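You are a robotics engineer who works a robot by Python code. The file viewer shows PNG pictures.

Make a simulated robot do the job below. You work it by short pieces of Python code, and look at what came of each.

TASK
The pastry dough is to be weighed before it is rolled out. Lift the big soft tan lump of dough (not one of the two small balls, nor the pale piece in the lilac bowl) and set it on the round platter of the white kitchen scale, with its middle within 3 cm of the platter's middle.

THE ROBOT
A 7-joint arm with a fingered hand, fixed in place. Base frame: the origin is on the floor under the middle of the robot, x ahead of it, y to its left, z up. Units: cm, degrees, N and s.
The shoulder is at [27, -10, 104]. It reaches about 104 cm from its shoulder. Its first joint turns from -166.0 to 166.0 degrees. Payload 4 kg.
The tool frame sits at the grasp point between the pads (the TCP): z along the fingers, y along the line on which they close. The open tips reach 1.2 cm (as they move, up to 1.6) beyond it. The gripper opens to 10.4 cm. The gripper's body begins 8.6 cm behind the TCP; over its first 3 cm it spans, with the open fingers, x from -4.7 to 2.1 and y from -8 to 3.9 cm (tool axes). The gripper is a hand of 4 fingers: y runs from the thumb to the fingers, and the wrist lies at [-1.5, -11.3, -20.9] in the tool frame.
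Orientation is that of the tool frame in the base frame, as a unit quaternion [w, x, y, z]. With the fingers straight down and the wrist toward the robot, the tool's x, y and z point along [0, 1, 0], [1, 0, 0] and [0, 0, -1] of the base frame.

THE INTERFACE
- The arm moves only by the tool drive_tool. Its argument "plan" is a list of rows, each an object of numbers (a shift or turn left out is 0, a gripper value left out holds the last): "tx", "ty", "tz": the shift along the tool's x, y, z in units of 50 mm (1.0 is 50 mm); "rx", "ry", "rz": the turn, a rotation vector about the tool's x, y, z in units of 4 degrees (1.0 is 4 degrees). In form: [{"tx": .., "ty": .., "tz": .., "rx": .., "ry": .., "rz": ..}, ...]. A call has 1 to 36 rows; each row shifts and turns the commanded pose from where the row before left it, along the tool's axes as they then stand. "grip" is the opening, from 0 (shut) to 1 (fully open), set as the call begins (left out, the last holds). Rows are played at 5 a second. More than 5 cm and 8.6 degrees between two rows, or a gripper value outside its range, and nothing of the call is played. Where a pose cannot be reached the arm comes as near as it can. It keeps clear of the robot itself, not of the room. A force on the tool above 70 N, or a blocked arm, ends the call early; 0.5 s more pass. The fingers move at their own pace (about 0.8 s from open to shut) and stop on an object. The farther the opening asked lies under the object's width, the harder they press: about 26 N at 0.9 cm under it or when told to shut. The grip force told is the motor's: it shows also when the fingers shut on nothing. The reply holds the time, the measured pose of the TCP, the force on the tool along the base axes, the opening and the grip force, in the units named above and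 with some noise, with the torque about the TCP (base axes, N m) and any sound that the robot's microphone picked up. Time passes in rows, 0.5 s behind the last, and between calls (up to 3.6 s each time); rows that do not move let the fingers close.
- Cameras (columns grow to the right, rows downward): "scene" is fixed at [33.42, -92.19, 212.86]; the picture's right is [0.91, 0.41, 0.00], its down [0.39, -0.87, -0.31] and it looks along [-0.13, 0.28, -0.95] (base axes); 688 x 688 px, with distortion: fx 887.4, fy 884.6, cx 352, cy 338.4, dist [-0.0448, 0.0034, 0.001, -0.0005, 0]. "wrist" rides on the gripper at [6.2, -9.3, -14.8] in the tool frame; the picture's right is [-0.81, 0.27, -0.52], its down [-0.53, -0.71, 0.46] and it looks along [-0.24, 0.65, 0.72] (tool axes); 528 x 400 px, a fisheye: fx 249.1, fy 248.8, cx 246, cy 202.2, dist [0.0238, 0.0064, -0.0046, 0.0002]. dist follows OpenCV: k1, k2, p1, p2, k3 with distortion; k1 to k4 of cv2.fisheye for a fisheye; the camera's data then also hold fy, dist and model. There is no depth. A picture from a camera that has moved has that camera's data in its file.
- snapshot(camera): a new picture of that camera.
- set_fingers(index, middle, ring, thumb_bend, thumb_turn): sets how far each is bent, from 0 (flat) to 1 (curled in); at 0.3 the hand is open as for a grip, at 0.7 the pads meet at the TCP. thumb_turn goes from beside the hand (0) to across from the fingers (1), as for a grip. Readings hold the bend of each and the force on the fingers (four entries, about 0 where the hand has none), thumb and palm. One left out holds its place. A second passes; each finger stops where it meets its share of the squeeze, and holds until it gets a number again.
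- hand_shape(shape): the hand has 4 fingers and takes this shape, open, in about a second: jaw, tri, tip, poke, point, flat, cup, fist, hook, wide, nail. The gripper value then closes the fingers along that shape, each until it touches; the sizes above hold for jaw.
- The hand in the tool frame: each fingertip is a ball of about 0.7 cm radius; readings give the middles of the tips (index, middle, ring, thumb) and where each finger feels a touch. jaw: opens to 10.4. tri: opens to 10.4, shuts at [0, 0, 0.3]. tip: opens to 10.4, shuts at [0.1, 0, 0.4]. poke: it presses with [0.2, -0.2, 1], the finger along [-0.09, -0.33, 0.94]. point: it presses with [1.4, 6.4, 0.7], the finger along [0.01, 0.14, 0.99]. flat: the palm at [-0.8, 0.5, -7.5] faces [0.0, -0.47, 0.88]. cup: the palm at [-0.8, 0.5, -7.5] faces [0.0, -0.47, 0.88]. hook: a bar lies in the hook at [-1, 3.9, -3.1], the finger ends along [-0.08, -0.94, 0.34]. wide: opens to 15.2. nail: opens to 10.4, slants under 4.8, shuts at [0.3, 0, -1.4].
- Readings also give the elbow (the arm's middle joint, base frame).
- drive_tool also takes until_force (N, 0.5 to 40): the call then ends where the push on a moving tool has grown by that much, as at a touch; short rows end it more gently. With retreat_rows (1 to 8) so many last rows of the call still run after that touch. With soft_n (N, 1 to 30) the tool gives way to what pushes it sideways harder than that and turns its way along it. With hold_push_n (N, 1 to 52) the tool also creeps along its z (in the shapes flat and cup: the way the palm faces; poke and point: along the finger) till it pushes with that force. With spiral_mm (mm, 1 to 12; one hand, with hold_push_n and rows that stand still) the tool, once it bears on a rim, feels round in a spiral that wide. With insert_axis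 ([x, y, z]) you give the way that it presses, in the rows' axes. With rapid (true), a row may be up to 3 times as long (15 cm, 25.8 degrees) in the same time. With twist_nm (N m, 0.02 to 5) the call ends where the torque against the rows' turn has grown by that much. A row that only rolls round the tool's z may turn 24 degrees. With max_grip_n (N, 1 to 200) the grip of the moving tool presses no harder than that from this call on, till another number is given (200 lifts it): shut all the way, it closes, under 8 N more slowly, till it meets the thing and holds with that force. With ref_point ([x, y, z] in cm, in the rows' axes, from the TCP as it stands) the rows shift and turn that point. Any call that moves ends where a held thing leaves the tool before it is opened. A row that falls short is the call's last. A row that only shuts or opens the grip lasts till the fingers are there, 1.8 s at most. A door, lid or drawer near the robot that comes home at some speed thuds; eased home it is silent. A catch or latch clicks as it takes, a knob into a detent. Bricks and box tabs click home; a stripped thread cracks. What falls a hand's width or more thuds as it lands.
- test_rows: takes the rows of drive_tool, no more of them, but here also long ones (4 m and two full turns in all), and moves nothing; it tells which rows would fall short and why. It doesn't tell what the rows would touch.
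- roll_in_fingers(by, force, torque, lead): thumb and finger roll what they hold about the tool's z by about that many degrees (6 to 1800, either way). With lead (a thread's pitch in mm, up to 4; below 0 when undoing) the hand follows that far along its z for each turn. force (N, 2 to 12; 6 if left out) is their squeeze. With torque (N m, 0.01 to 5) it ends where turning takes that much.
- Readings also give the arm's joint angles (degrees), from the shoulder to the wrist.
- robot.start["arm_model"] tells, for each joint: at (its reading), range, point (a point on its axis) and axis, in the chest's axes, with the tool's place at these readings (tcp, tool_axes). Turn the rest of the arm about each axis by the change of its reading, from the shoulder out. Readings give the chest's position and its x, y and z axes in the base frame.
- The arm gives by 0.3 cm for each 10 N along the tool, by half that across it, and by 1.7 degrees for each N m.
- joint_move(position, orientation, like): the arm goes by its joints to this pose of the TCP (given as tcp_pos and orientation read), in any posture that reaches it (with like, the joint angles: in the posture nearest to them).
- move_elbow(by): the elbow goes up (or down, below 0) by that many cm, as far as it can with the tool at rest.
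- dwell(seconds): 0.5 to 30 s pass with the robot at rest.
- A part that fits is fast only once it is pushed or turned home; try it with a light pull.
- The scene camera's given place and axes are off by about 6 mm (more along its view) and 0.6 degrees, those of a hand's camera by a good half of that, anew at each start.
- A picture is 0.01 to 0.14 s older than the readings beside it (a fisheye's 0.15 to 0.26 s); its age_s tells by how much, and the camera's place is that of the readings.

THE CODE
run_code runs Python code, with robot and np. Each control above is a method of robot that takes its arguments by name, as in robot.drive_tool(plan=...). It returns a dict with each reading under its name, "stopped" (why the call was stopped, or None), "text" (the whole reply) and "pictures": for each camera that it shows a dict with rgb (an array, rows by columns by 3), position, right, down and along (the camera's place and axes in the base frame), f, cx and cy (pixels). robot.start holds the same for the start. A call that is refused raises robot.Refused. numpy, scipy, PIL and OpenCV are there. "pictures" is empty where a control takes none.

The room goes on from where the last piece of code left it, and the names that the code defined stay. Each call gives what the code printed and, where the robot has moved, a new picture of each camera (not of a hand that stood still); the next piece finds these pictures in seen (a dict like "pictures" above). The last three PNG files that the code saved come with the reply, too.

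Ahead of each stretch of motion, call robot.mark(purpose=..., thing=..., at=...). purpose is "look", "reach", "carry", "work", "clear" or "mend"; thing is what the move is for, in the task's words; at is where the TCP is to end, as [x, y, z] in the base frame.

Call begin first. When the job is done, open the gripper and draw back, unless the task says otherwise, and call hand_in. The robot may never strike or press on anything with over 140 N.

Request:
begin()

```text
The code runs in /workdir/runs/start0.
time_s: 0.0
tcp_pos: [39.64, -38.28, 106.68]
orientation: [-0.002, 0.707, 0.707, 0.0]
ft_force: [0.6, 0.4, -0.7]
torque: [0.01, 0.01, -0.01]
gripper_width: 10.37
gripper_force: 0.1
shape: jaw
bend: [0.3, 0.3, 0.3, 0.3, 0.97]
finger forces: [0.0, 0.0, 0.0, 0.1, 0.1, 0.1]
fingertips: [[0.67, 5.77, 0.33], [-1.14, 5.9, 0.42], [-2.79, 5.85, -0.04], [0.02, -5.85, 0.23]]
joint angles: [76.5, -9.9, -10.0, 135.5, 42.0, 59.5, -110.1]
elbow: [25.37, -7.16, 146.49]
chest position: [27.15, -0.12, 104.01]
chest axes: [[1.0, 0.0, -0.0013], [0.0, 1.0, 0.0012], [0.0013, -0.0012, 1.0]]
at 0 s; pictures: scene, wrist
```

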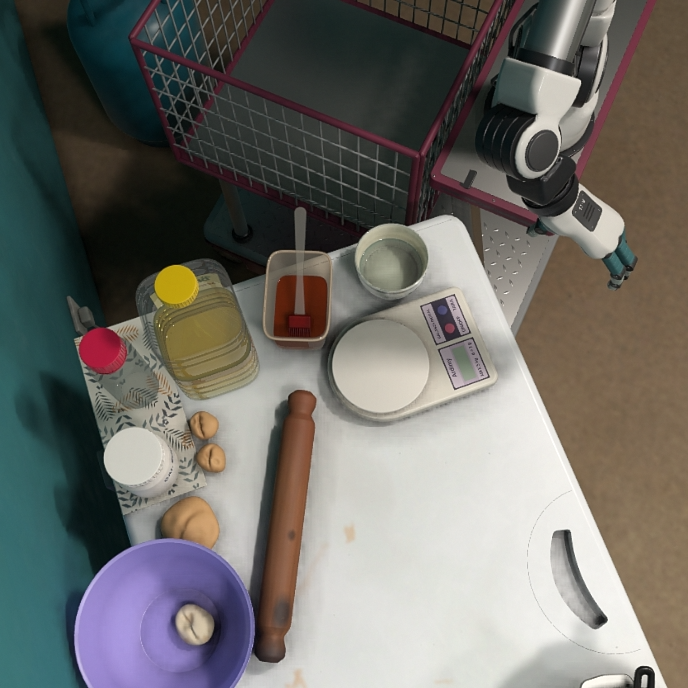

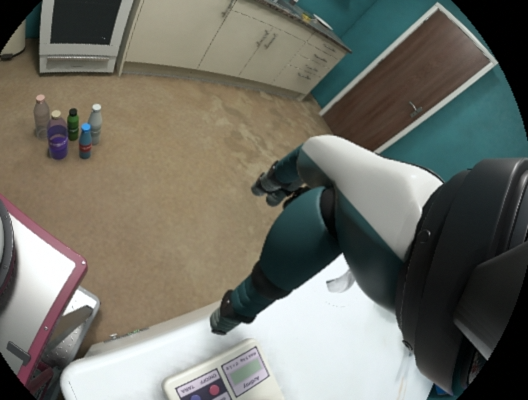

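```python
import numpy as np, cv2
from PIL import Image
s=robot.start
for k,v in s.items():
    if k!='pictures': print(k, v)
for c,p in s['pictures'].items():
    print(c,{k:v for k,v in p.items() if k!='rgb'}, p['rgb'].shape)
sc=s['pictures']['scene']['rgb']
Image.fromarray(sc).resize((1376,1376),Image.LANCZOS).save('scene0.png')
Image.fromarray(sc[400:688,60:348]).resize((1152,1152),Image.LANCZOS).save('scene0_dough.png')
Image.fromarray(s['pictures']['wrist']['rgb']).resize((1320,1000),Image.LANCZOS).save('wrist0.png')
```

```text
stopped None
text time_s: 0.0
tcp_pos: [39.64, -38.28, 106.68]
orientation: [-0.002, 0.707, 0.707, 0.0]
ft_force: [0.6, 0.4, -0.7]
torque: [0.01, 0.01, -0.01]
gripper_width: 10.37
gripper_force: 0.1
shape: jaw
bend: [0.3, 0.3, 0.3, 0.3, 0.97]
finger forces: [0.0, 0.0, 0.0, 0.1, 0.1, 0.1]
fingertips: [[0.67, 5.77, 0.33], [-1.14, 5.9, 0.42], [-2.79, 5.85, -0.04], [0.02, -5.85, 0.23]]
joint angles: [76.5, -9.9, -10.0, 135.5, 42.0, 59.5, -110.1]
elbow: [25.37, -7.16, 146.49]
chest position: [27.15, -0.12, 104.01]
chest axes: [[1.0, 0.0, -0.0013], [0.0, 1.0, 0.0012], [0.0013, -0.0012, 1.0]]
time_s 0.0
tcp_pos [39.64, -38.28, 106.68]
orientation [-0.002, 0.707, 0.707, 0.0]
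ft_force [0.6, 0.4, -0.7]
torque [0.01, 0.01, -0.01]
gripper_width 10.37
gripper_force 0.1
shape jaw
bend [0.3, 0.3, 0.3, 0.3, 0.97]
finger forces [0.0, 0.0, 0.0, 0.1, 0.1, 0.1]
fingertips [[0.67, 5.77, 0.33], [-1.14, 5.9, 0.42], [-2.79, 5.85, -0.04], [0.02, -5.85, 0.23]]
joint angles [76.5, -9.9, -10.0, 135.5, 42.0, 59.5, -110.1]
elbow [25.37, -7.16, 146.49]
chest position [27.15, -0.12, 104.01]
chest axes [[1.0, 0.0, -0.0013], [0.0, 1.0, 0.0012], [0.0013, -0.0012, 1.0]]
arm_model {'at': [76.53, -9.88, -9.98, 135.46, 42.03, 59.49, -110.13], 'range': [[-164.0, 164.0], [-84.0, 118.0], [-147.0, 147.0], [2.0, 147.0], [-164.0, 164.0], [-115.0, 115.0], [-172.0, 172.0]], 'point': [[-0.11, -9.9, -14.29], [-0.13, -9.88, 0.11], [-0.66, -7.74, 12.64], [-1.65, -6.69, 42.56], [-0.76, -18.77, 38.8], [1.02, -39.48, 23.9], [5.24, -39.48, 18.32]], 'axis': [[0.0013, -0.0012, -1.0], [0.9725, 0.233, 0.001], [-0.0412, 0.168, 0.9849], [0.9975, 0.0636, 0.0309], [0.0696, -0.8097, -0.5827], [0.749, -0.3433, 0.5667], [0.603, -0.0011, -0.7977]], 'slides': [False, False, False, False, False, False, False], 'tcp': [12.4, -38.01, 2.99], 'tool_axes': [[0.0, 1.0, -0.0014], [1.0, 0.0, 0.0015], [0.0015, -0.0014, -1.0]]}
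scene {'position': array([ 33.42, -92.19, 212.86]), 'right': array([0.9102, 0.4142, 0.    ]), 'down': array([ 0.3939, -0.8657, -0.3088]), 'along': array([-0.1279,  0.2811, -0.9511]), 'f': 887.4, 'cx': 352.0, 'cy': 338.4, 'fy': 884.6, 'dist': array([-0.0448,  0.0034,  0.001 , -0.0005,  0.    ]), 'model': 'radial', 'age_s': 0.133} (688, 688, 3)
wrist {'position': array([ 30.33, -32.08, 121.46]), 'right': array([ 0.2752, -0.8116,  0.5155]), 'down': array([-0.7142, -0.5315, -0.4554]), 'along': array([ 0.6435, -0.2429, -0.7258]), 'f': 249.1, 'cx': 246.0, 'cy': 202.2, 'fy': 248.8, 'dist': array([ 0.0238,  0.0064, -0.0046,  0.0002]), 'model': 'fisheye', 'age_s': 0.211} (400, 528, 3)
at 0 s; pictures: scene0.png, scene0_dough.png, wrist0.png
```

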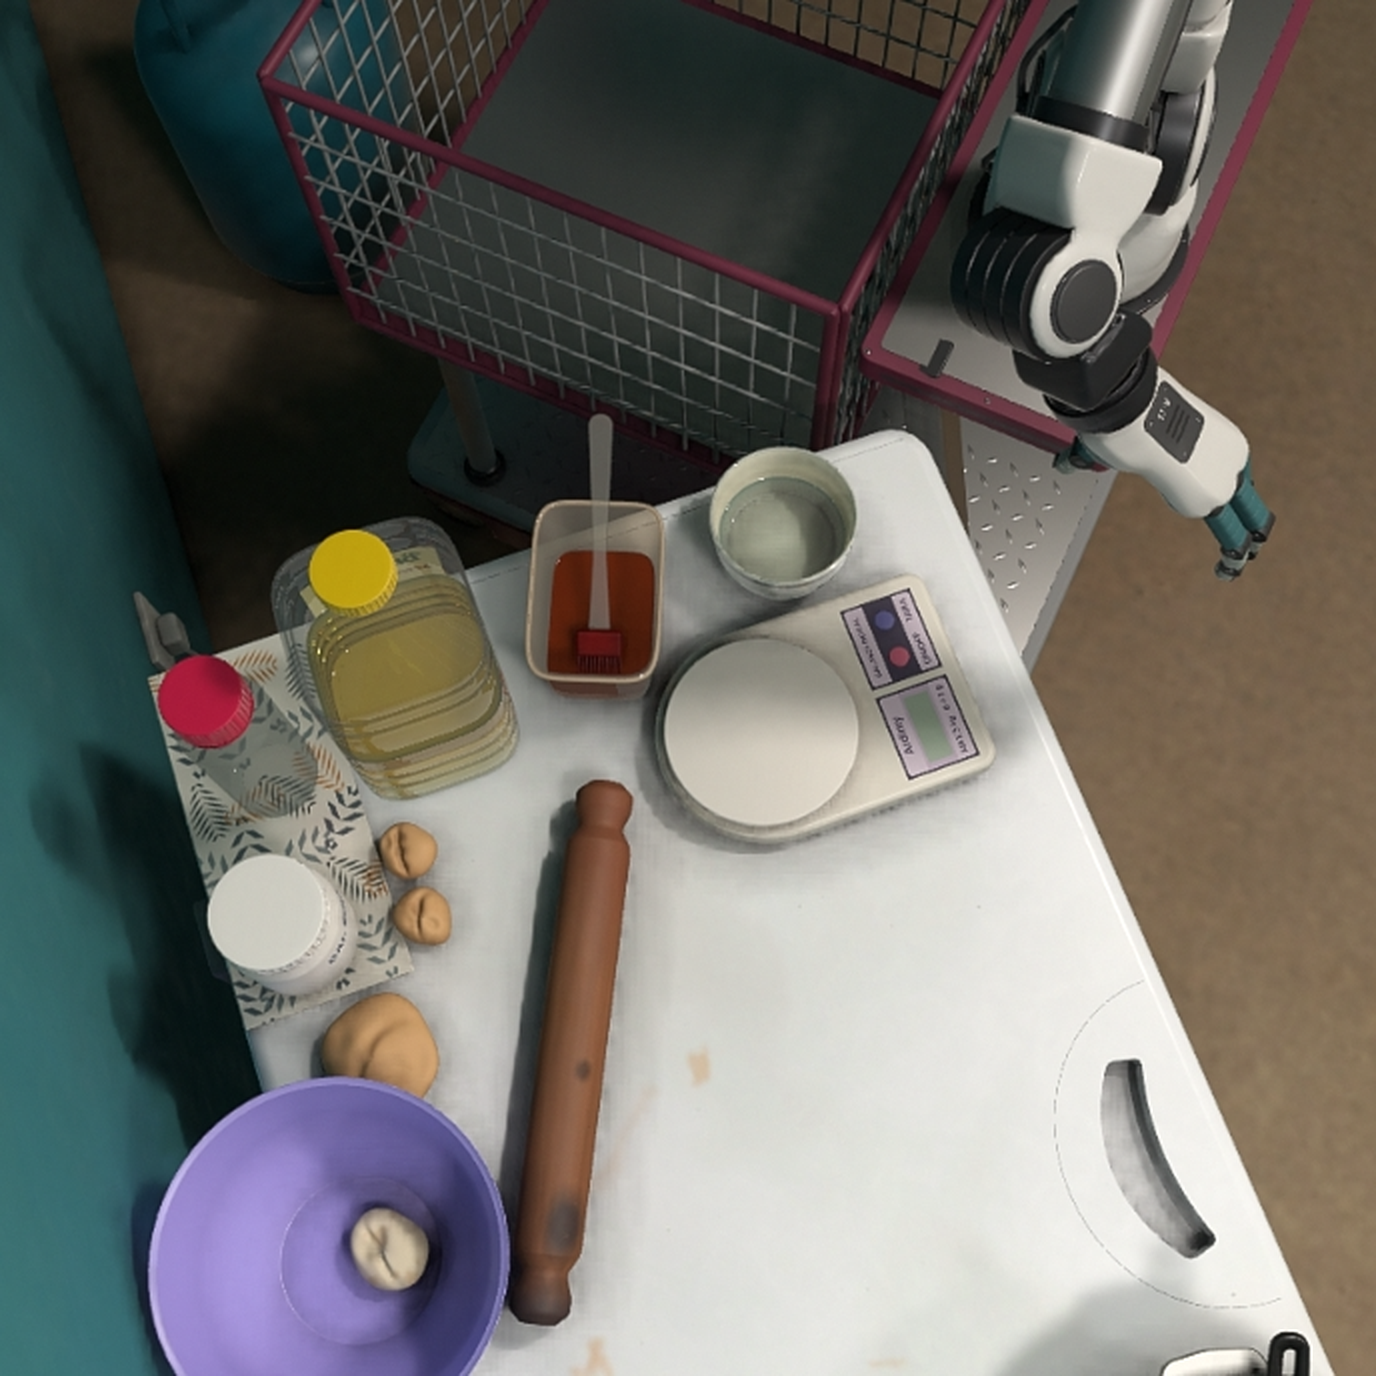

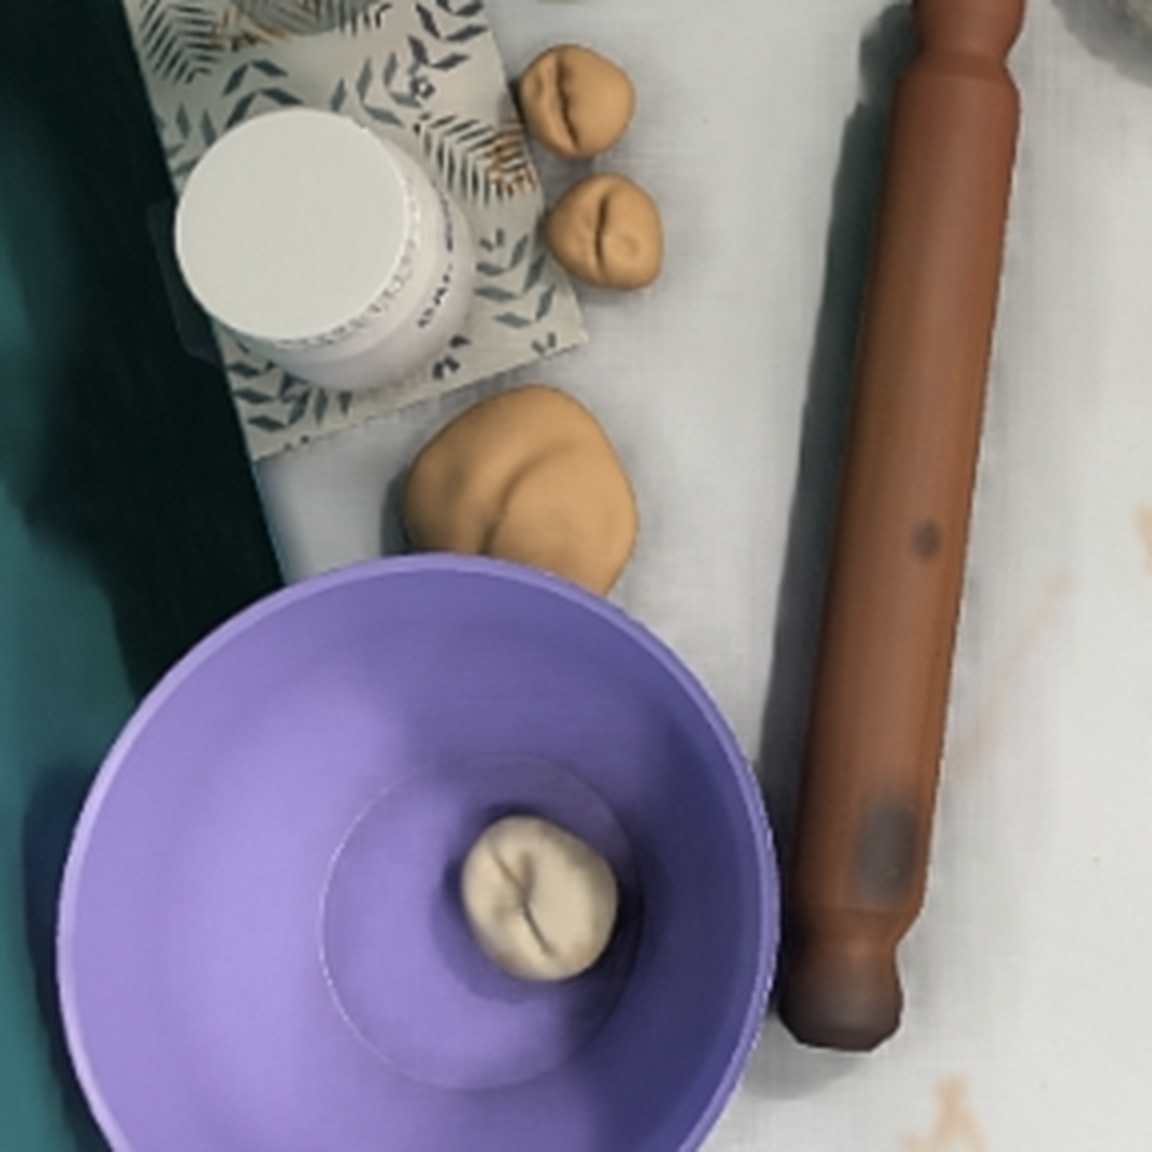

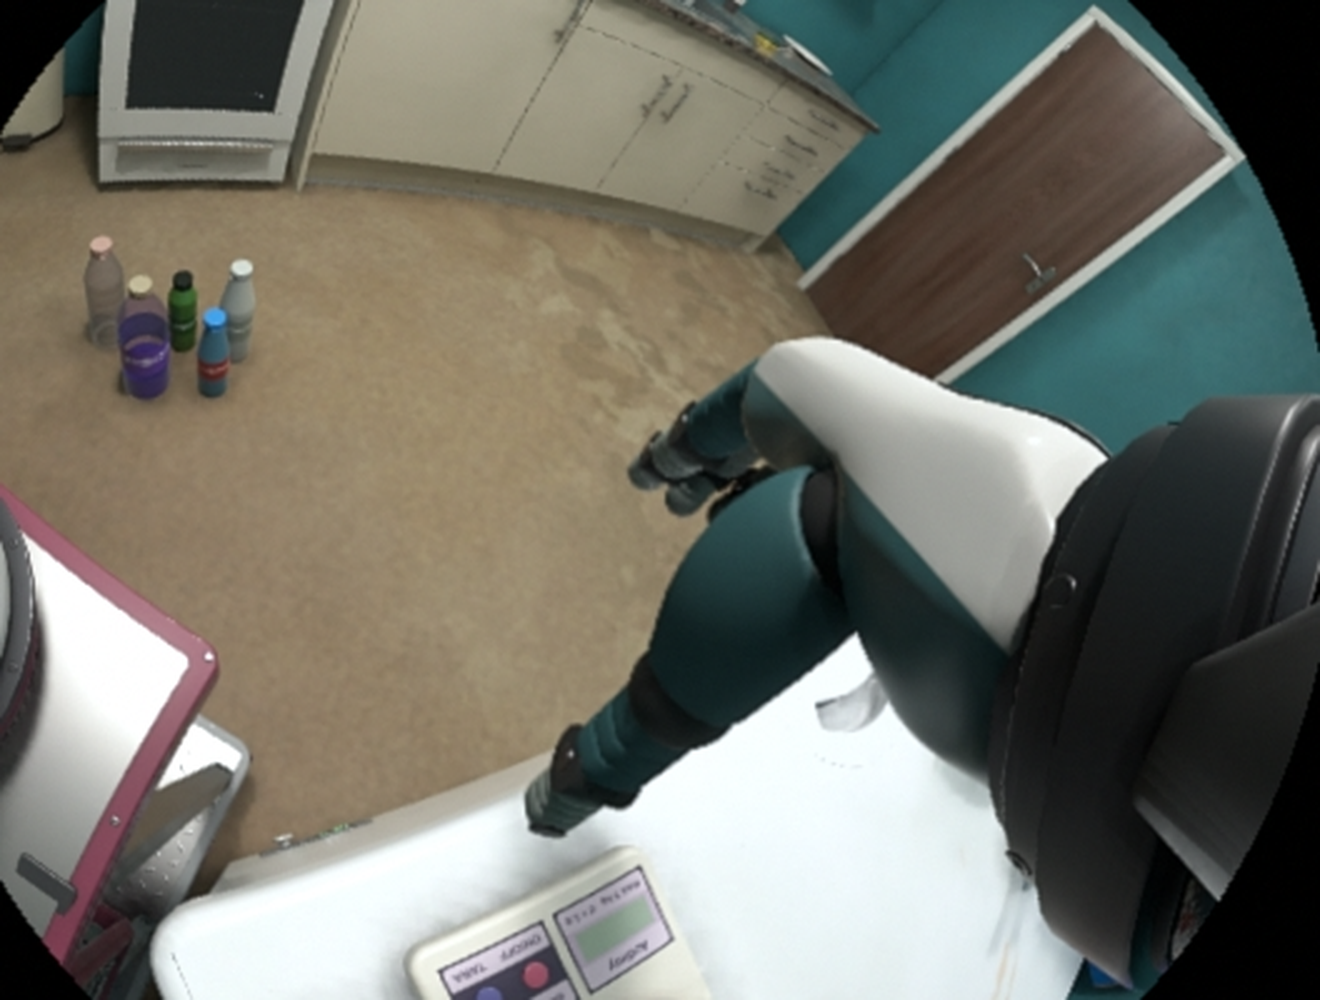

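```python
from scipy.spatial.transform import Rotation as Rot
def Kof(p): return np.array([[p['f'],0,p['cx']],[0,p['fy'],p['cy']],[0,0,1.]])
def ray(p,uv):
    uv=np.array(uv,float).reshape(-1,1,2)
    if p['model']=='fisheye':
        out=[]
        for u,v in uv[:,0]:
            x=(u-p['cx'])/p['f']; y=(v-p['cy'])/p['fy']; td=np.hypot(x,y); t=td; k=p['dist']
            for _ in range(30):
                f=t*(1+k[0]*t**2+k[1]*t**4+k[2]*t**6+k[3]*t**8)-td
                df=1+3*k[0]*t**2+5*k[1]*t**4+7*k[2]*t**6+9*k[3]*t**8
                t-=f/df
            out.append([np.sin(t)*x/td,np.sin(t)*y/td,np.cos(t)])
        d=np.array(out)
    else:
        n=cv2.undistortPoints(uv,Kof(p),np.array(p['dist']))[:,0]
        d=np.c_[n,np.ones(len(n))]
    M=np.array([p['right'],p['down'],p['along']])
    d=d@M; d/=np.linalg.norm(d,axis=1,keepdims=True)
    return d[0] if len(d)==1 else d
def proj(p,X):
    X=np.array(X,float).reshape(-1,3)
    M=np.array([p['right'],p['down'],p['along']])
    c=(X-p['position'])@M.T
    if p['model']=='fisheye':
        r=np.hypot(c[:,0],c[:,1]); t=np.arctan2(r,c[:,2]); k=p['dist']
        td=t*(1+k[0]*t**2+k[1]*t**4+k[2]*t**6+k[3]*t**8)
        uv=np.c_[p['f']*td*c[:,0]/r+p['cx'],p['fy']*td*c[:,1]/r+p['cy']]
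    else:
        uv=cv2.projectPoints(c,np.zeros(3),np.zeros(3),Kof(p),np.array(p['dist']))[0][:,0]
    return uv[0] if len(uv)==1 else uv
def onz(p,uv,z):
    d=np.atleast_2d(ray(p,uv)); t=(z-p['position'][2])/d[:,2]
    X=p['position']+d*t[:,None]
    return X[0] if len(X)==1 else X
def tri(obs):
    A=np.zeros((3,3));b=np.zeros(3);L=[]
    for p,uv in obs:
        d=ray(p,uv);P=np.eye(3)-np.outer(d,d);A+=P;b+=P@p['position'];L.append((P,p['position']))
    X=np.linalg.solve(A,b)
    return X,[float(np.linalg.norm(P@(X-o))) for P,o in L]
S0=s['pictures']['scene'];W0=s['pictures']['wrist']
def crop(p,x0,y0,x1,y1,k,name,grid=10):
    im=Image.fromarray(p['rgb'][y0:y1,x0:x1]).resize(((x1-x0)*k,(y1-y0)*k),Image.BICUBIC)
    from PIL import ImageDraw
    d=ImageDraw.Draw(im)
    for x in range((x0//grid+1)*grid,x1,grid):
        X=(x-x0+.5)*k; d.line([X,0,X,8],fill='red'); d.text((X+2,8),str(x),fill='red')
    for y in range((y0//grid+1)*grid,y1,grid):
        Y=(y-y0+.5)*k; d.line([0,Y,8,Y],fill='red'); d.text((10,Y-5),str(y),fill='red')
    im.save(name)
crop(S0,320,270,520,430,6,'a.png'); crop(W0,150,320,310,400,8,'b.png')
np.set_printoptions(precision=2,suppress=True)
print(tri([(S0,(449.5,327.5)),(W0,(213.8,389.5))]))
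print(tri([(S0,(463.5,363.5)),(W0,(245,371))]))
```

```text
(array([ 28.95, -48.07,  88.99]), [0.19462670259562256, 0.19462670259562412])
(array([ 32.88, -52.17,  88.31]), [0.24959262240143545, 0.24959262240143396])
at 0 s; pictures: a.png, b.png
```

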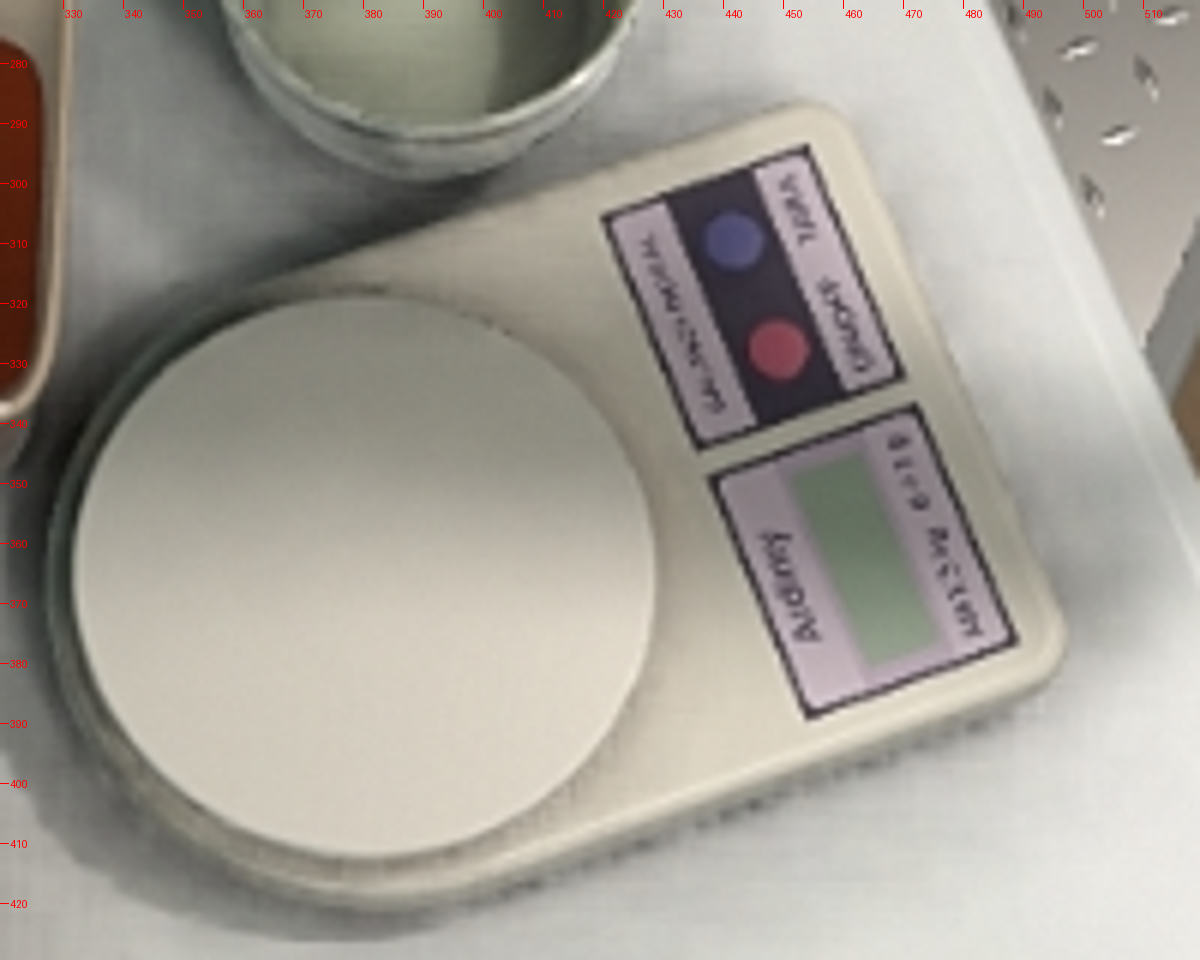

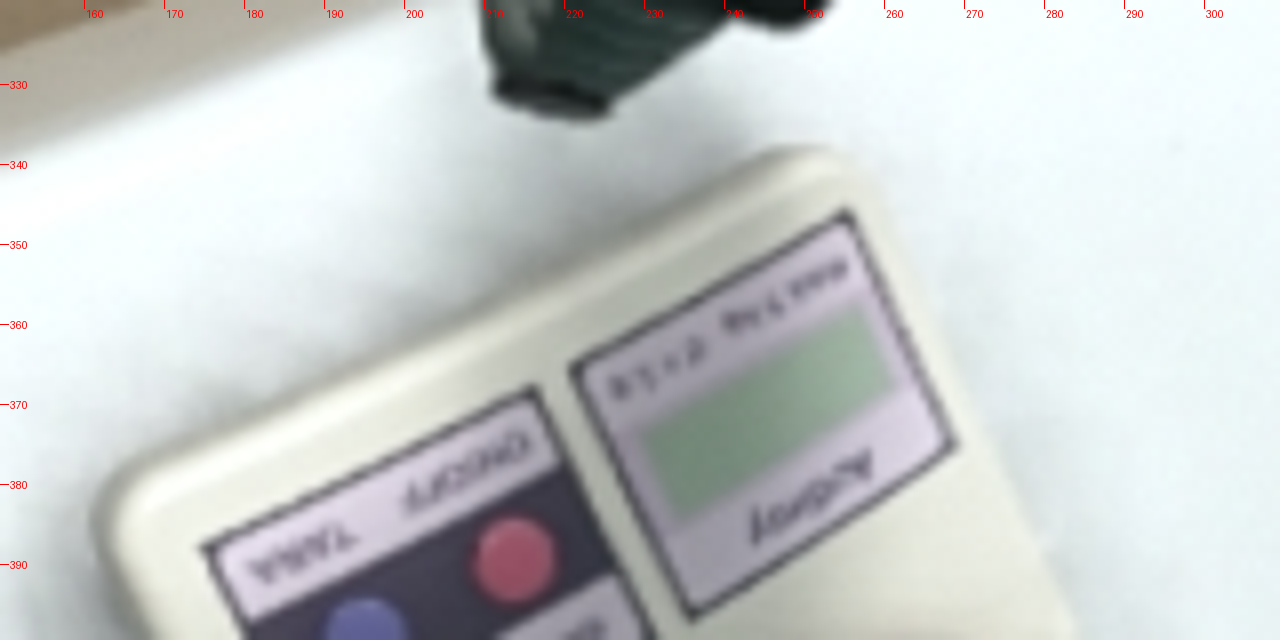

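```python
def cs(x,y): return (320+x/6-.5,270+y/6-.5)
def cw(x,y): return (150+x/8-.5,320+y/8-.5)
pairs=[((808,145),(202,547)),((905,379),(535,385)),((917,403),(570,368)),((1018,643),(849,209)),((807,719),(957,446)),((709,478),(692,621)),((779,349),(514,559))]
for a,b in pairs: print(tri([(S0,cs(*a)),(W0,cw(*b))]))
print('platter',[onz(S0,cs(*q),89.5) for q in [(73,575),(655,575),(365,297),(365,857),(364,577)]])
zt=85.5
for n,uv,z in [('dough',(190,525),zt+2.5),('dough L',(161,526),zt+2),('dough R',(219,531),zt+2),('dough T',(193,496),zt+2),('ball1',(204,425),zt+1.5),('ball2',(211,457),zt+1.5),
   ('mat corner',(206,486),zt),('mat corner2',(123,515),zt),('mat c3',(75,339),zt),('table corner',(452,214),zt),('table edge',(668,688),zt),
   ('pin top',(302,392),zt+2.3),('pin bot',(270,660),zt+2.3),('bowl bottom c',(180,630),zt+.5),('bowl rim c',(164.5,630),zt+11),('bowl rim T',(168,538),zt+11),('bowl rim L',(74.5,636),zt+11),('bowl rim R',(254.5,630),zt+11),
   ('jar lid',(133,456),zt+10),('jar base',(151,470),zt),('red cap',(102,349),zt+20),('bottle base',(137,385),zt),('oil cap',(176,284),zt+25),('oil base',(212,360),zt),('cup',(392,258),zt+7),('tub',(298,295),zt+7),('brush end',(300,208),zt+14)]:
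    print(n,onz(S0,uv,z))
# top-down ortho map at table height
def ortho(p,z,x0,x1,y0,y1,k=12):
    xs=np.arange(x0,x1,1/k); ys=np.arange(y1,y0,-1/k)
    XX,YY=np.meshgrid(xs,ys)
    uv=proj(p,np.c_[XX.ravel(),YY.ravel(),np.full(XX.size,z)]).astype(np.float32).reshape(*XX.shape,2)
    im=cv2.remap(p['rgb'],uv[...,0],uv[...,1],cv2.INTER_CUBIC)
    im=np.ascontiguousarray(im)
    for x in range(int(np.ceil(x0/5)*5),int(x1),5):
        cv2.line(im,(int((x-x0)*k),0),(int((x-x0)*k),10),(255,0,0),1); cv2.putText(im,str(x),(int((x-x0)*k)+2,22),0,.4,(255,0,0),1)
    for y in range(int(np.ceil(y0/5)*5),int(y1),5):
        cv2.line(im,(0,int((y1-y)*k)),(10,int((y1-y)*k)),(255,0,0),1); cv2.putText(im,str(y),(12,int((y1-y)*k)+4),0,.4,(255,0,0),1)
    return im
Image.fromarray(ortho(S0,86,-25,60,-115,-25,13)).save('o.png')
```

```text
(array([ 27.55, -42.92,  89.22]), [0.1974212395567304, 0.19742123955673976])
(array([ 32.01, -47.49,  88.76]), [0.23716871775755338, 0.23716871775755102])
(array([ 32.5 , -47.97,  88.83]), [0.24838779530768368, 0.2483877953076928])
(array([ 37.05, -52.56,  88.5 ]), [0.24817225097422602, 0.24817225097420892])
(array([ 33.2 , -56.4 ,  88.46]), [0.15767879156321796, 0.15767879156322626])
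(array([ 28.69, -51.81,  88.71]), [0.15221184393122972, 0.15221184393122134])
(array([ 28.95, -48.09,  88.94]), [0.1814574314236082, 0.18145743142361037])
platter [array([ 15.86, -60.69,  89.5 ]), array([ 28.64, -54.88,  89.5 ]), array([ 19.38, -51.26,  89.5 ]), array([ 25.1 , -64.16,  89.5 ]), array([ 22.26, -57.83,  89.5 ])]
dough [  7.47 -89.46  88.  ]
dough L [  3.75 -91.26  87.5 ]
dough R [ 11.43 -88.5   87.5 ]
dough T [  5.88 -85.69  87.5 ]
ball1 [  2.47 -75.89  87.  ]
ball2 [  5.54 -79.64  87.  ]
mat corner [  6.48 -83.53  85.5 ]
mat corner2 [ -2.39 -92.15  85.5 ]
mat c3 [-21.86 -72.    85.5 ]
table corner [ 22.1  -29.06  85.5 ]
table edge [ 75.84 -82.19  85.5 ]
pin top [ 13.39 -65.72  87.8 ]
pin bot [  25.37 -100.85   87.8 ]
bowl bottom c [  12.38 -102.6    86.  ]
bowl rim c [  12.35 -102.56   96.5 ]
bowl rim T [  7.42 -92.31  96.5 ]
bowl rim L [   2.42 -107.95   96.5 ]
bowl rim R [ 22.6  -97.84  96.5 ]
jar lid [ -2.14 -84.71  95.5 ]
jar base [ -1.82 -84.79  85.5 ]
red cap [ -9.36 -74.91 105.5 ]
bottle base [ -9.78 -74.44  85.5 ]
oil cap [ -3.15 -64.5  110.5 ]
oil base [ -1.39 -66.34  85.5 ]
cup [ 17.42 -42.83  92.5 ]
tub [  7.36 -53.82  92.5 ]
brush end [  3.44 -44.04  99.5 ]
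at 0 s; pictures: o.png
```

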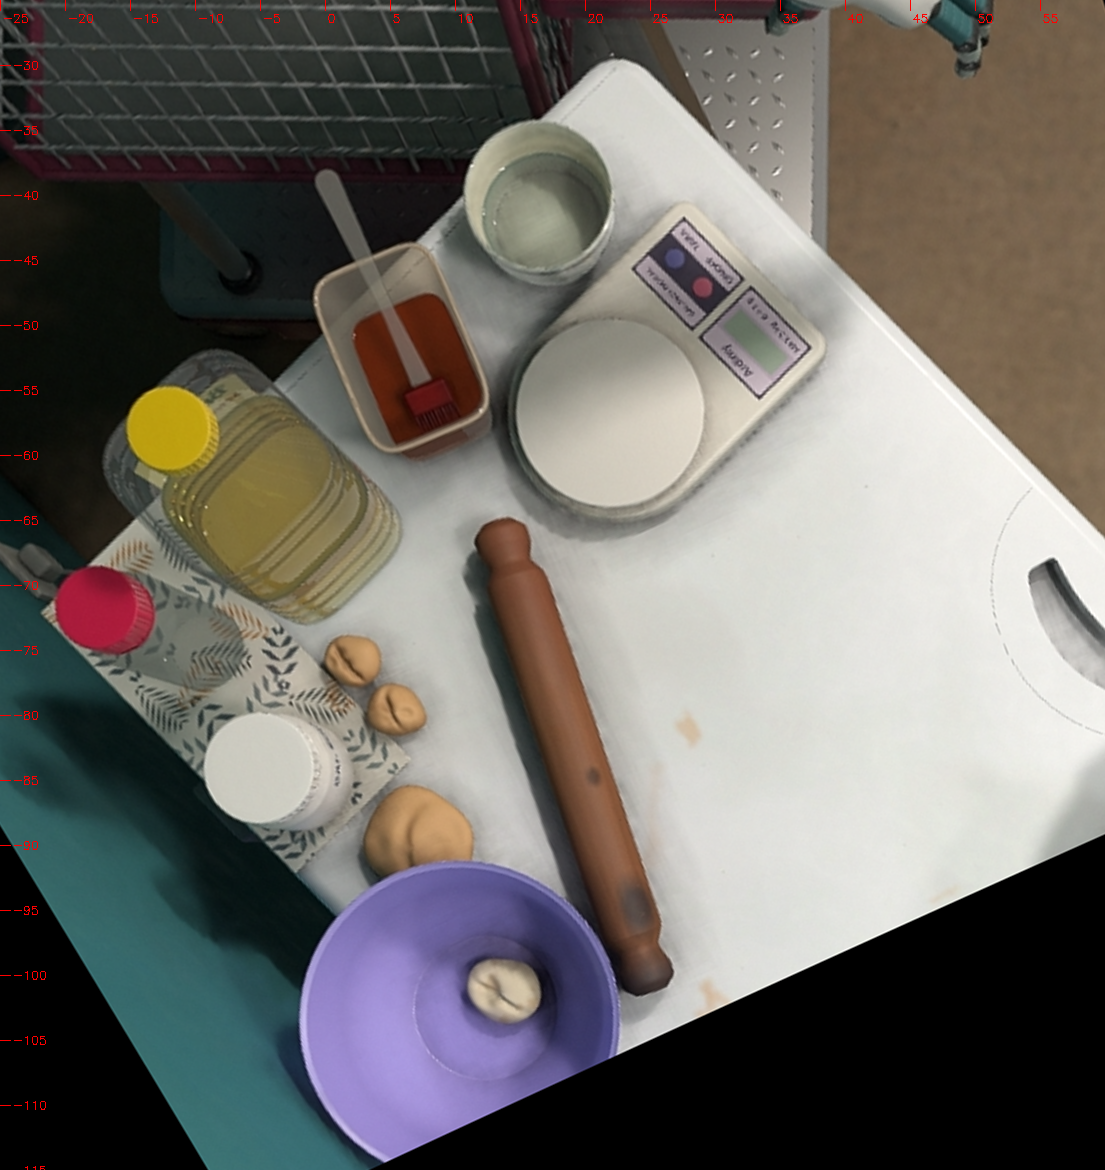

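```python
def Rq(q): return Rot.from_quat([q[1],q[2],q[3],q[0]]).as_matrix()
R0=Rq(s['orientation']);P0=np.array(s['tcp_pos'])
crop(S0,490,130,660,310,6,'a.png')
crop(W0,190,110,450,360,4,'b.png')
for t in s['fingertips']+[[0,0,0],[-1.5,-11.3,-20.9],[6.2,-9.3,-14.8]]:
    X=P0+R0@np.array(t); print(t,proj(S0,X),proj(W0,X))
am=s['arm_model'];CP=np.array(s['chest position']);CA=np.array(s['chest axes'])
def fk(q):
    T=np.eye(4);pts=[]
    for i in range(7):
        a=np.array(am['axis'][i]);a/=np.linalg.norm(a);p=np.array(am['point'][i])
        pts.append(T[:3,:3]@p+T[:3,3])
        R=Rot.from_rotvec(a*np.radians(q[i]-am['at'][i])).as_matrix()
        M=np.eye(4);M[:3,:3]=R;M[:3,3]=p-R@p;T=T@M
    P=T[:3,:3]@np.array(am['tcp'])+T[:3,3];R=T[:3,:3]@np.array(am['tool_axes']).T
    return CP+CA.T@P,CA.T@R,[CP+CA.T@x for x in pts]
print(fk(am['at']))
def plan_rows(Pa,Ra,poses):
    rows=[]
    for P,R in poses:
        d=Ra.T@(np.array(P)-Pa)/5; w=np.degrees(Rot.from_matrix(Ra.T@R).as_rotvec())/4
        rows.append(dict(tx=float(d[0]),ty=float(d[1]),tz=float(d[2]),rx=float(w[0]),ry=float(w[1]),rz=float(w[2])))
        Pa=np.array(P);Ra=R
    return rows
def Rg(yaw,lean=0,pitch=0):
    # yaw: heading of tool y; lean about tool y (+: z toward +x tool); pitch about tool x (+: z toward +y tool)
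    a=np.radians(yaw);y=np.array([np.cos(a),np.sin(a),0]);z=np.array([0,0,-1.]);x=np.cross(y,z)
    return np.c_[x,y,z]@Rot.from_euler('YX',[lean,-pitch],degrees=True).as_matrix()
print(Rg(-150,15))
from scipy.spatial.transform import Slerp
def line(Pa,Ra,Pb,Rb,n,ease=False):
    sl=Slerp([0,1],Rot.from_matrix([Ra,Rb]));ts=np.arange(1,n+1)/n
    if ease: ts=0.5*ts+0.5*(3*ts**2-2*ts**3)
    return [(np.array(Pa)+(np.array(Pb)-np.array(Pa))*t,sl(t).as_matrix()) for t in ts]
for yaw,lean in [(-150,0),(-150,15),(-150,25),(-165,15),(-135,15)]:
    Rb=Rg(yaw,lean);G=np.array([7.5,-89.7,87.2]);H=G-Rb[:,2]*18
    ps=line(P0,R0,H,Rb,24)+line(H,Rb,G,Rb,6)
    r=robot.test_rows(plan=plan_rows(P0,R0,ps));print(yaw,lean,r['text'])
```

```text
[0.67, 5.77, 0.33] [609.16 264.8 ] [255.5  191.56]
[-1.14, 5.9, 0.42] [605.34 277.14] [271.21 201.87]
[-2.79, 5.85, -0.04] [601.71 286.48] [288.03 209.54]
[0.02, -5.85, 0.23] [524.51 234.62] [218.26 322.36]
[0, 0, 0] [566.56 251.1 ] [245.66 247.82]
[-1.5, -11.3, -20.9] [508.79 146.9 ] [698.6  338.98]
[6.2, -9.3, -14.8] [539.4  127.32] [608.64   6.65]
(array([ 39.55, -38.13, 106.94]), array([[-0.,  1.,  0.],
       [ 1., -0., -0.],
       [-0.,  0., -1.]]), [array([ 27.02, -10.  ,  89.71]), array([ 27.02, -10.  , 104.11]), array([ 26.51,  -7.88, 116.64]), array([ 25.56,  -6.86, 146.56]), array([ 26.44, -18.94, 142.79]), array([ 28.2 , -39.63, 127.86]), array([ 32.41, -39.62, 122.28])])
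[[ 0.48 -0.87  0.13]
 [-0.84 -0.5  -0.22]
 [ 0.26  0.   -0.97]]
-150 0 every row is in reach
fingertips at the last pose, as now bent (base frame): [[2.8, -93.0, 87.0], [1.8, -91.6, 86.9], [1.0, -90.1, 87.3], [12.6, -86.6, 87.1]]
-150 15 every row is in reach
fingertips at the last pose, as now bent (base frame): [[2.8, -93.1, 87.2], [1.9, -91.8, 86.7], [1.1, -90.2, 86.6], [12.6, -86.7, 87.2]]
-150 25 every row is in reach
fingertips at the last pose, as now bent (base frame): [[2.8, -93.1, 87.4], [1.9, -91.9, 86.6], [1.1, -90.4, 86.2], [12.6, -86.8, 87.2]]
-165 15 every row is in reach
fingertips at the last pose, as now bent (base frame): [[2.0, -91.8, 87.2], [1.5, -90.3, 86.7], [1.1, -88.6, 86.6], [13.2, -88.2, 87.2]]
-135 15 every row is in reach
fingertips at the last pose, as now bent (base frame): [[3.9, -94.3, 87.3], [2.7, -93.2, 86.7], [1.5, -92.0, 86.7], [11.7, -85.5, 87.2]]
at 0 s; pictures: scene, wrist, a.png, b.png
```

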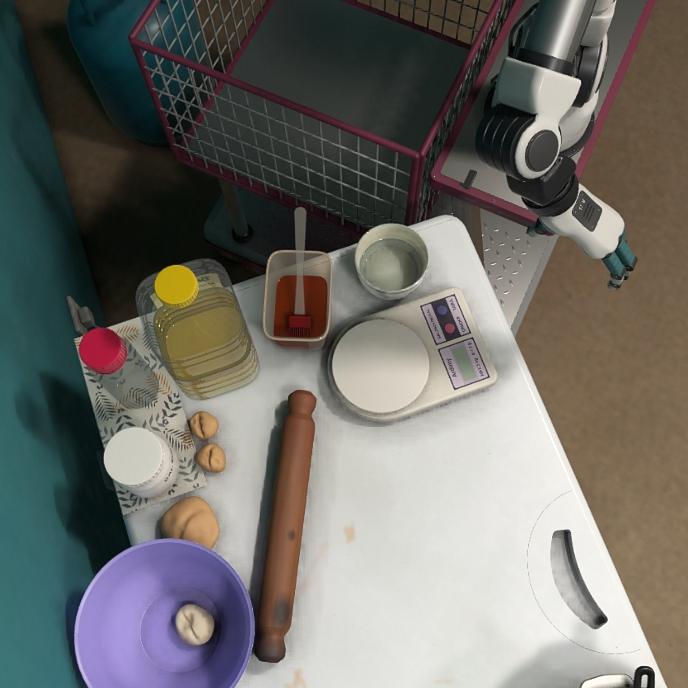

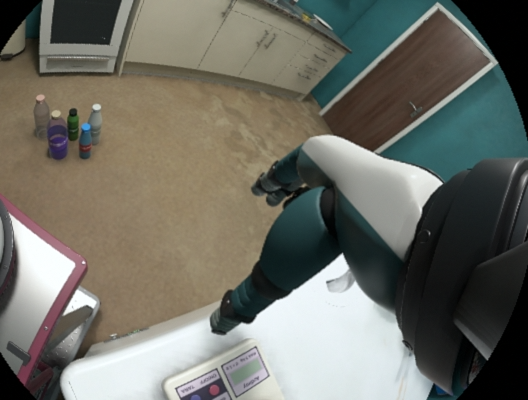

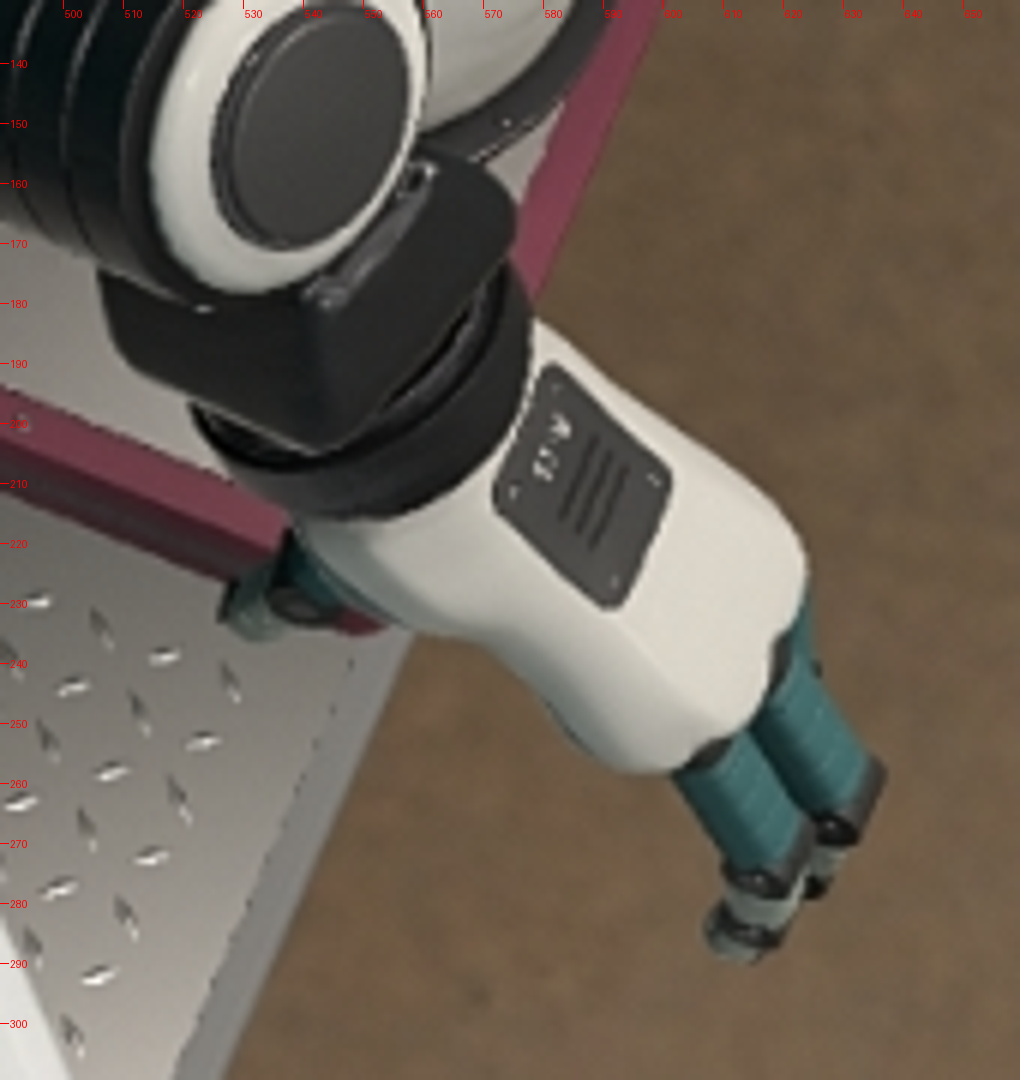

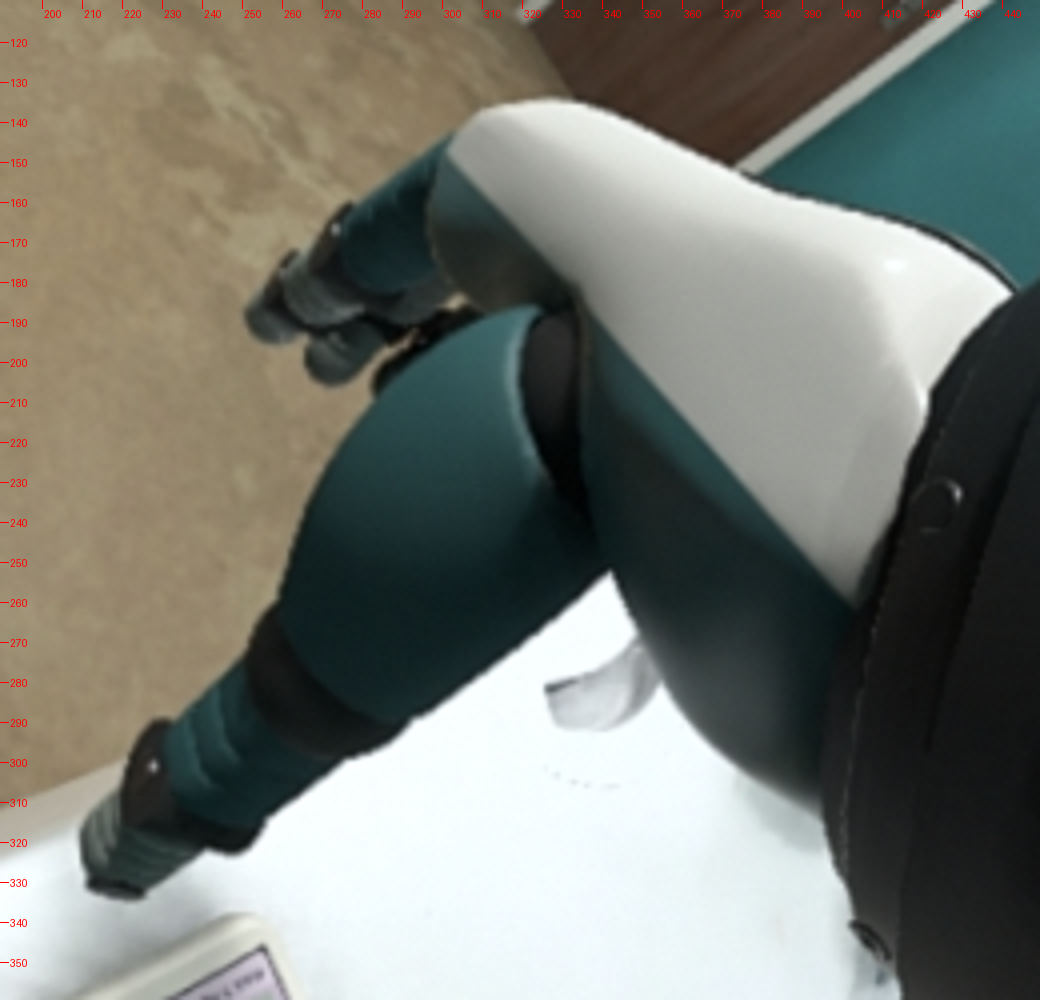

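```python
from matplotlib.path import Path as MP
```

```text
Traceback (most recent call last):
  File "code5", line 2, in <module>
    from matplotlib.path import Path as MP
ModuleNotFoundError: No module named 'matplotlib'
at 0 s; pictures: none, as the robot has not moved
```

```python
CT=R0.T@(W0['position']-P0); CR=np.array([W0['right'],W0['down'],W0['along']])@R0
def wcam(P,R):
    p=dict(W0);p['position']=P+R@CT;M=CR@R.T;p['right'],p['down'],p['along']=M;return p
def circ(c,r,z,n=48):
    a=np.linspace(0,2*np.pi,n);return np.c_[c[0]+r*np.cos(a),c[1]+r*np.sin(a),np.full(n,z)]
off=np.array([-1.1,-.5])
things=[(circ(np.array([7.5,-89.7])+off,4,87.5),(255,120,0)),(circ(np.array([12.35,-102.6])+off,11.3,96.5),(150,0,255)),(circ(np.array([-2,-84.7])+off,3.9,95.5),(255,0,0)),(circ(np.array([-2,-84.7])+off,3.9,85.5),(255,0,0)),(circ(np.array([22.3,-57.8])+off,7,89.5),(0,0,255))]
Rb=Rg(-148,12);G=np.array([6.4,-90.2,87.2]);H=G-Rb[:,2]*16
ps=line(P0,R0,H,Rb,20)
ims=[]
for i in [9,12,14,16,17,19]:
    p=wcam(*ps[i]);im=W0['rgb'].copy()
    for X,c in things: cv2.polylines(im,[proj(p,X).astype(np.int32)],False,c,2)
    cv2.putText(im,str(i)+str(ps[i][0]),(10,20),0,.6,(255,255,0),2);ims.append(im)
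Image.fromarray(np.vstack([np.hstack(ims[:3]),np.hstack(ims[3:])])).save('a.png')
```

```text
at 0 s; pictures: a.png
```

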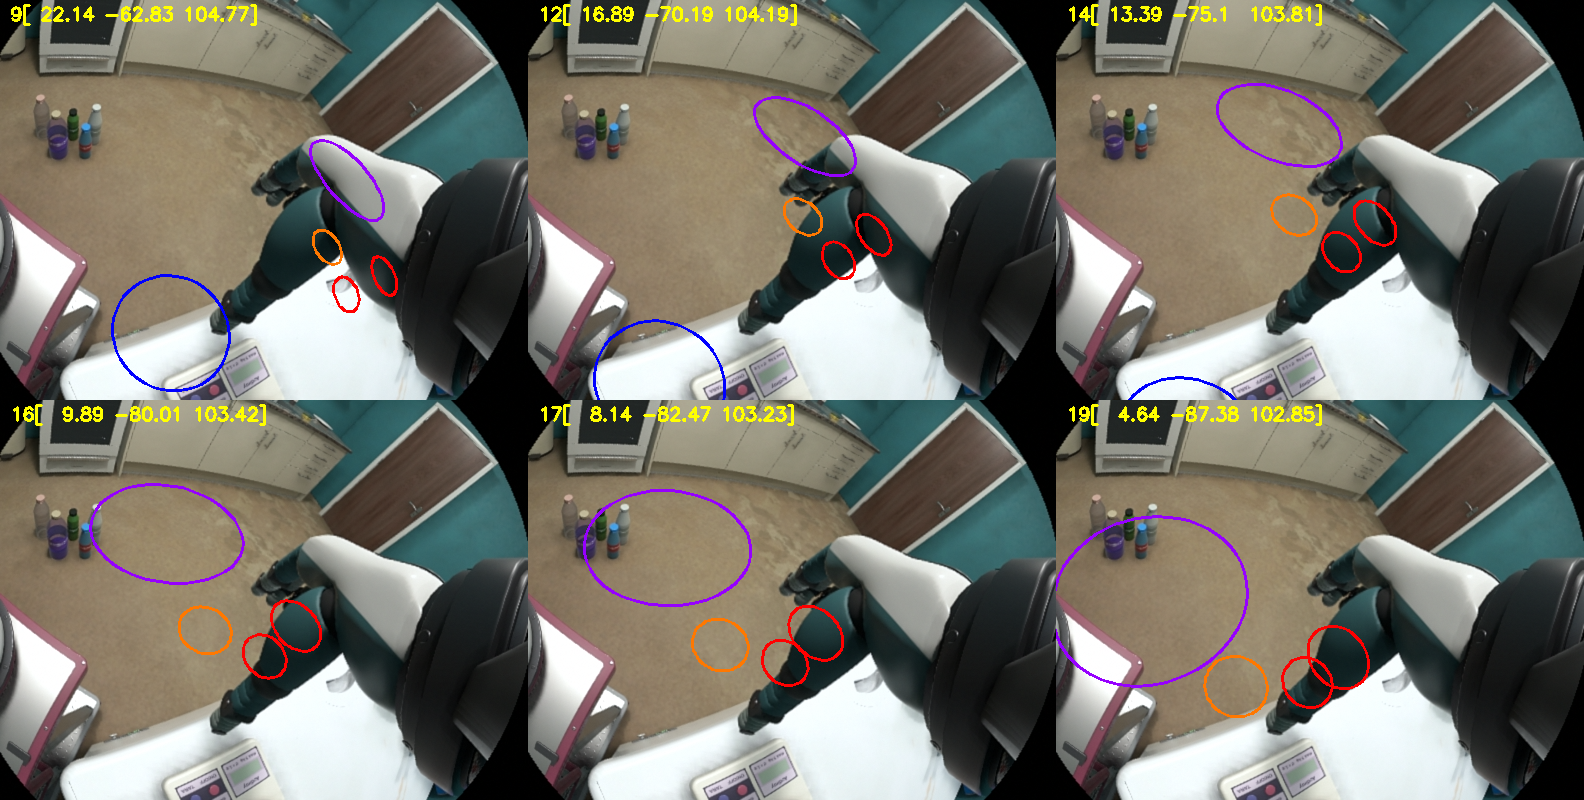

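```python
A=np.array([14,-76,105.5]);RA=Rg(-140,10)
ps=line(P0,R0,A,RA,21,ease=True)
rows=plan_rows(P0,R0,ps)
print(max(np.linalg.norm([r['tx'],r['ty'],r['tz']])*5 for r in rows),max(np.linalg.norm([r['rx'],r['ry'],r['rz']])*4 for r in rows))
t=robot.test_rows(plan=rows);print(t['text'])
if 'every row is in reach' in t['text']:
    robot.mark(purpose='reach',thing='big tan lump of dough',at=A.tolist())
    r=robot.drive_tool(plan=rows,grip=1.0);print(r['text'])
    Pc,Rc=A,RA
```

```text
2.7145159384461524 8.339533710028885
every row is in reach
fingertips at the last pose, as now bent (base frame): [[9.9, -80.1, 105.5], [8.7, -78.9, 105.1], [7.6, -77.5, 105.2], [18.5, -72.1, 105.5]]
time_s: 5.3
tcp_pos: [13.83, -75.68, 105.65]
orientation: [0.036, 0.902, -0.422, 0.079]
ft_force: [-0.7, 0.2, -0.4]
torque: [-0.02, 0.01, 0.03]
gripper_width: 10.36
gripper_force: 0.0
shape: jaw
bend: [0.3, 0.3, 0.3, 0.3, 0.97]
finger forces: [0.0, 0.0, 0.0, 0.1, 0.0, 0.0]
fingertips: [[0.67, 5.77, 0.33], [-1.14, 5.9, 0.42], [-2.79, 5.85, -0.04], [0.02, -5.85, 0.23]]
joint angles: [58.3, 33.9, -57.4, 96.9, 26.8, 28.5, 22.4]
elbow: [37.49, -33.47, 137.98]
joints allow a turn about the tool's z of: [110.0, -180.0]
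chest position: [27.1, -0.29, 104.07]
chest axes: [[1.0, 0.0, -0.0013], [0.0, 1.0, 0.0021], [0.0013, -0.0021, 1.0]]
at 5 s; pictures: scene, wrist
```

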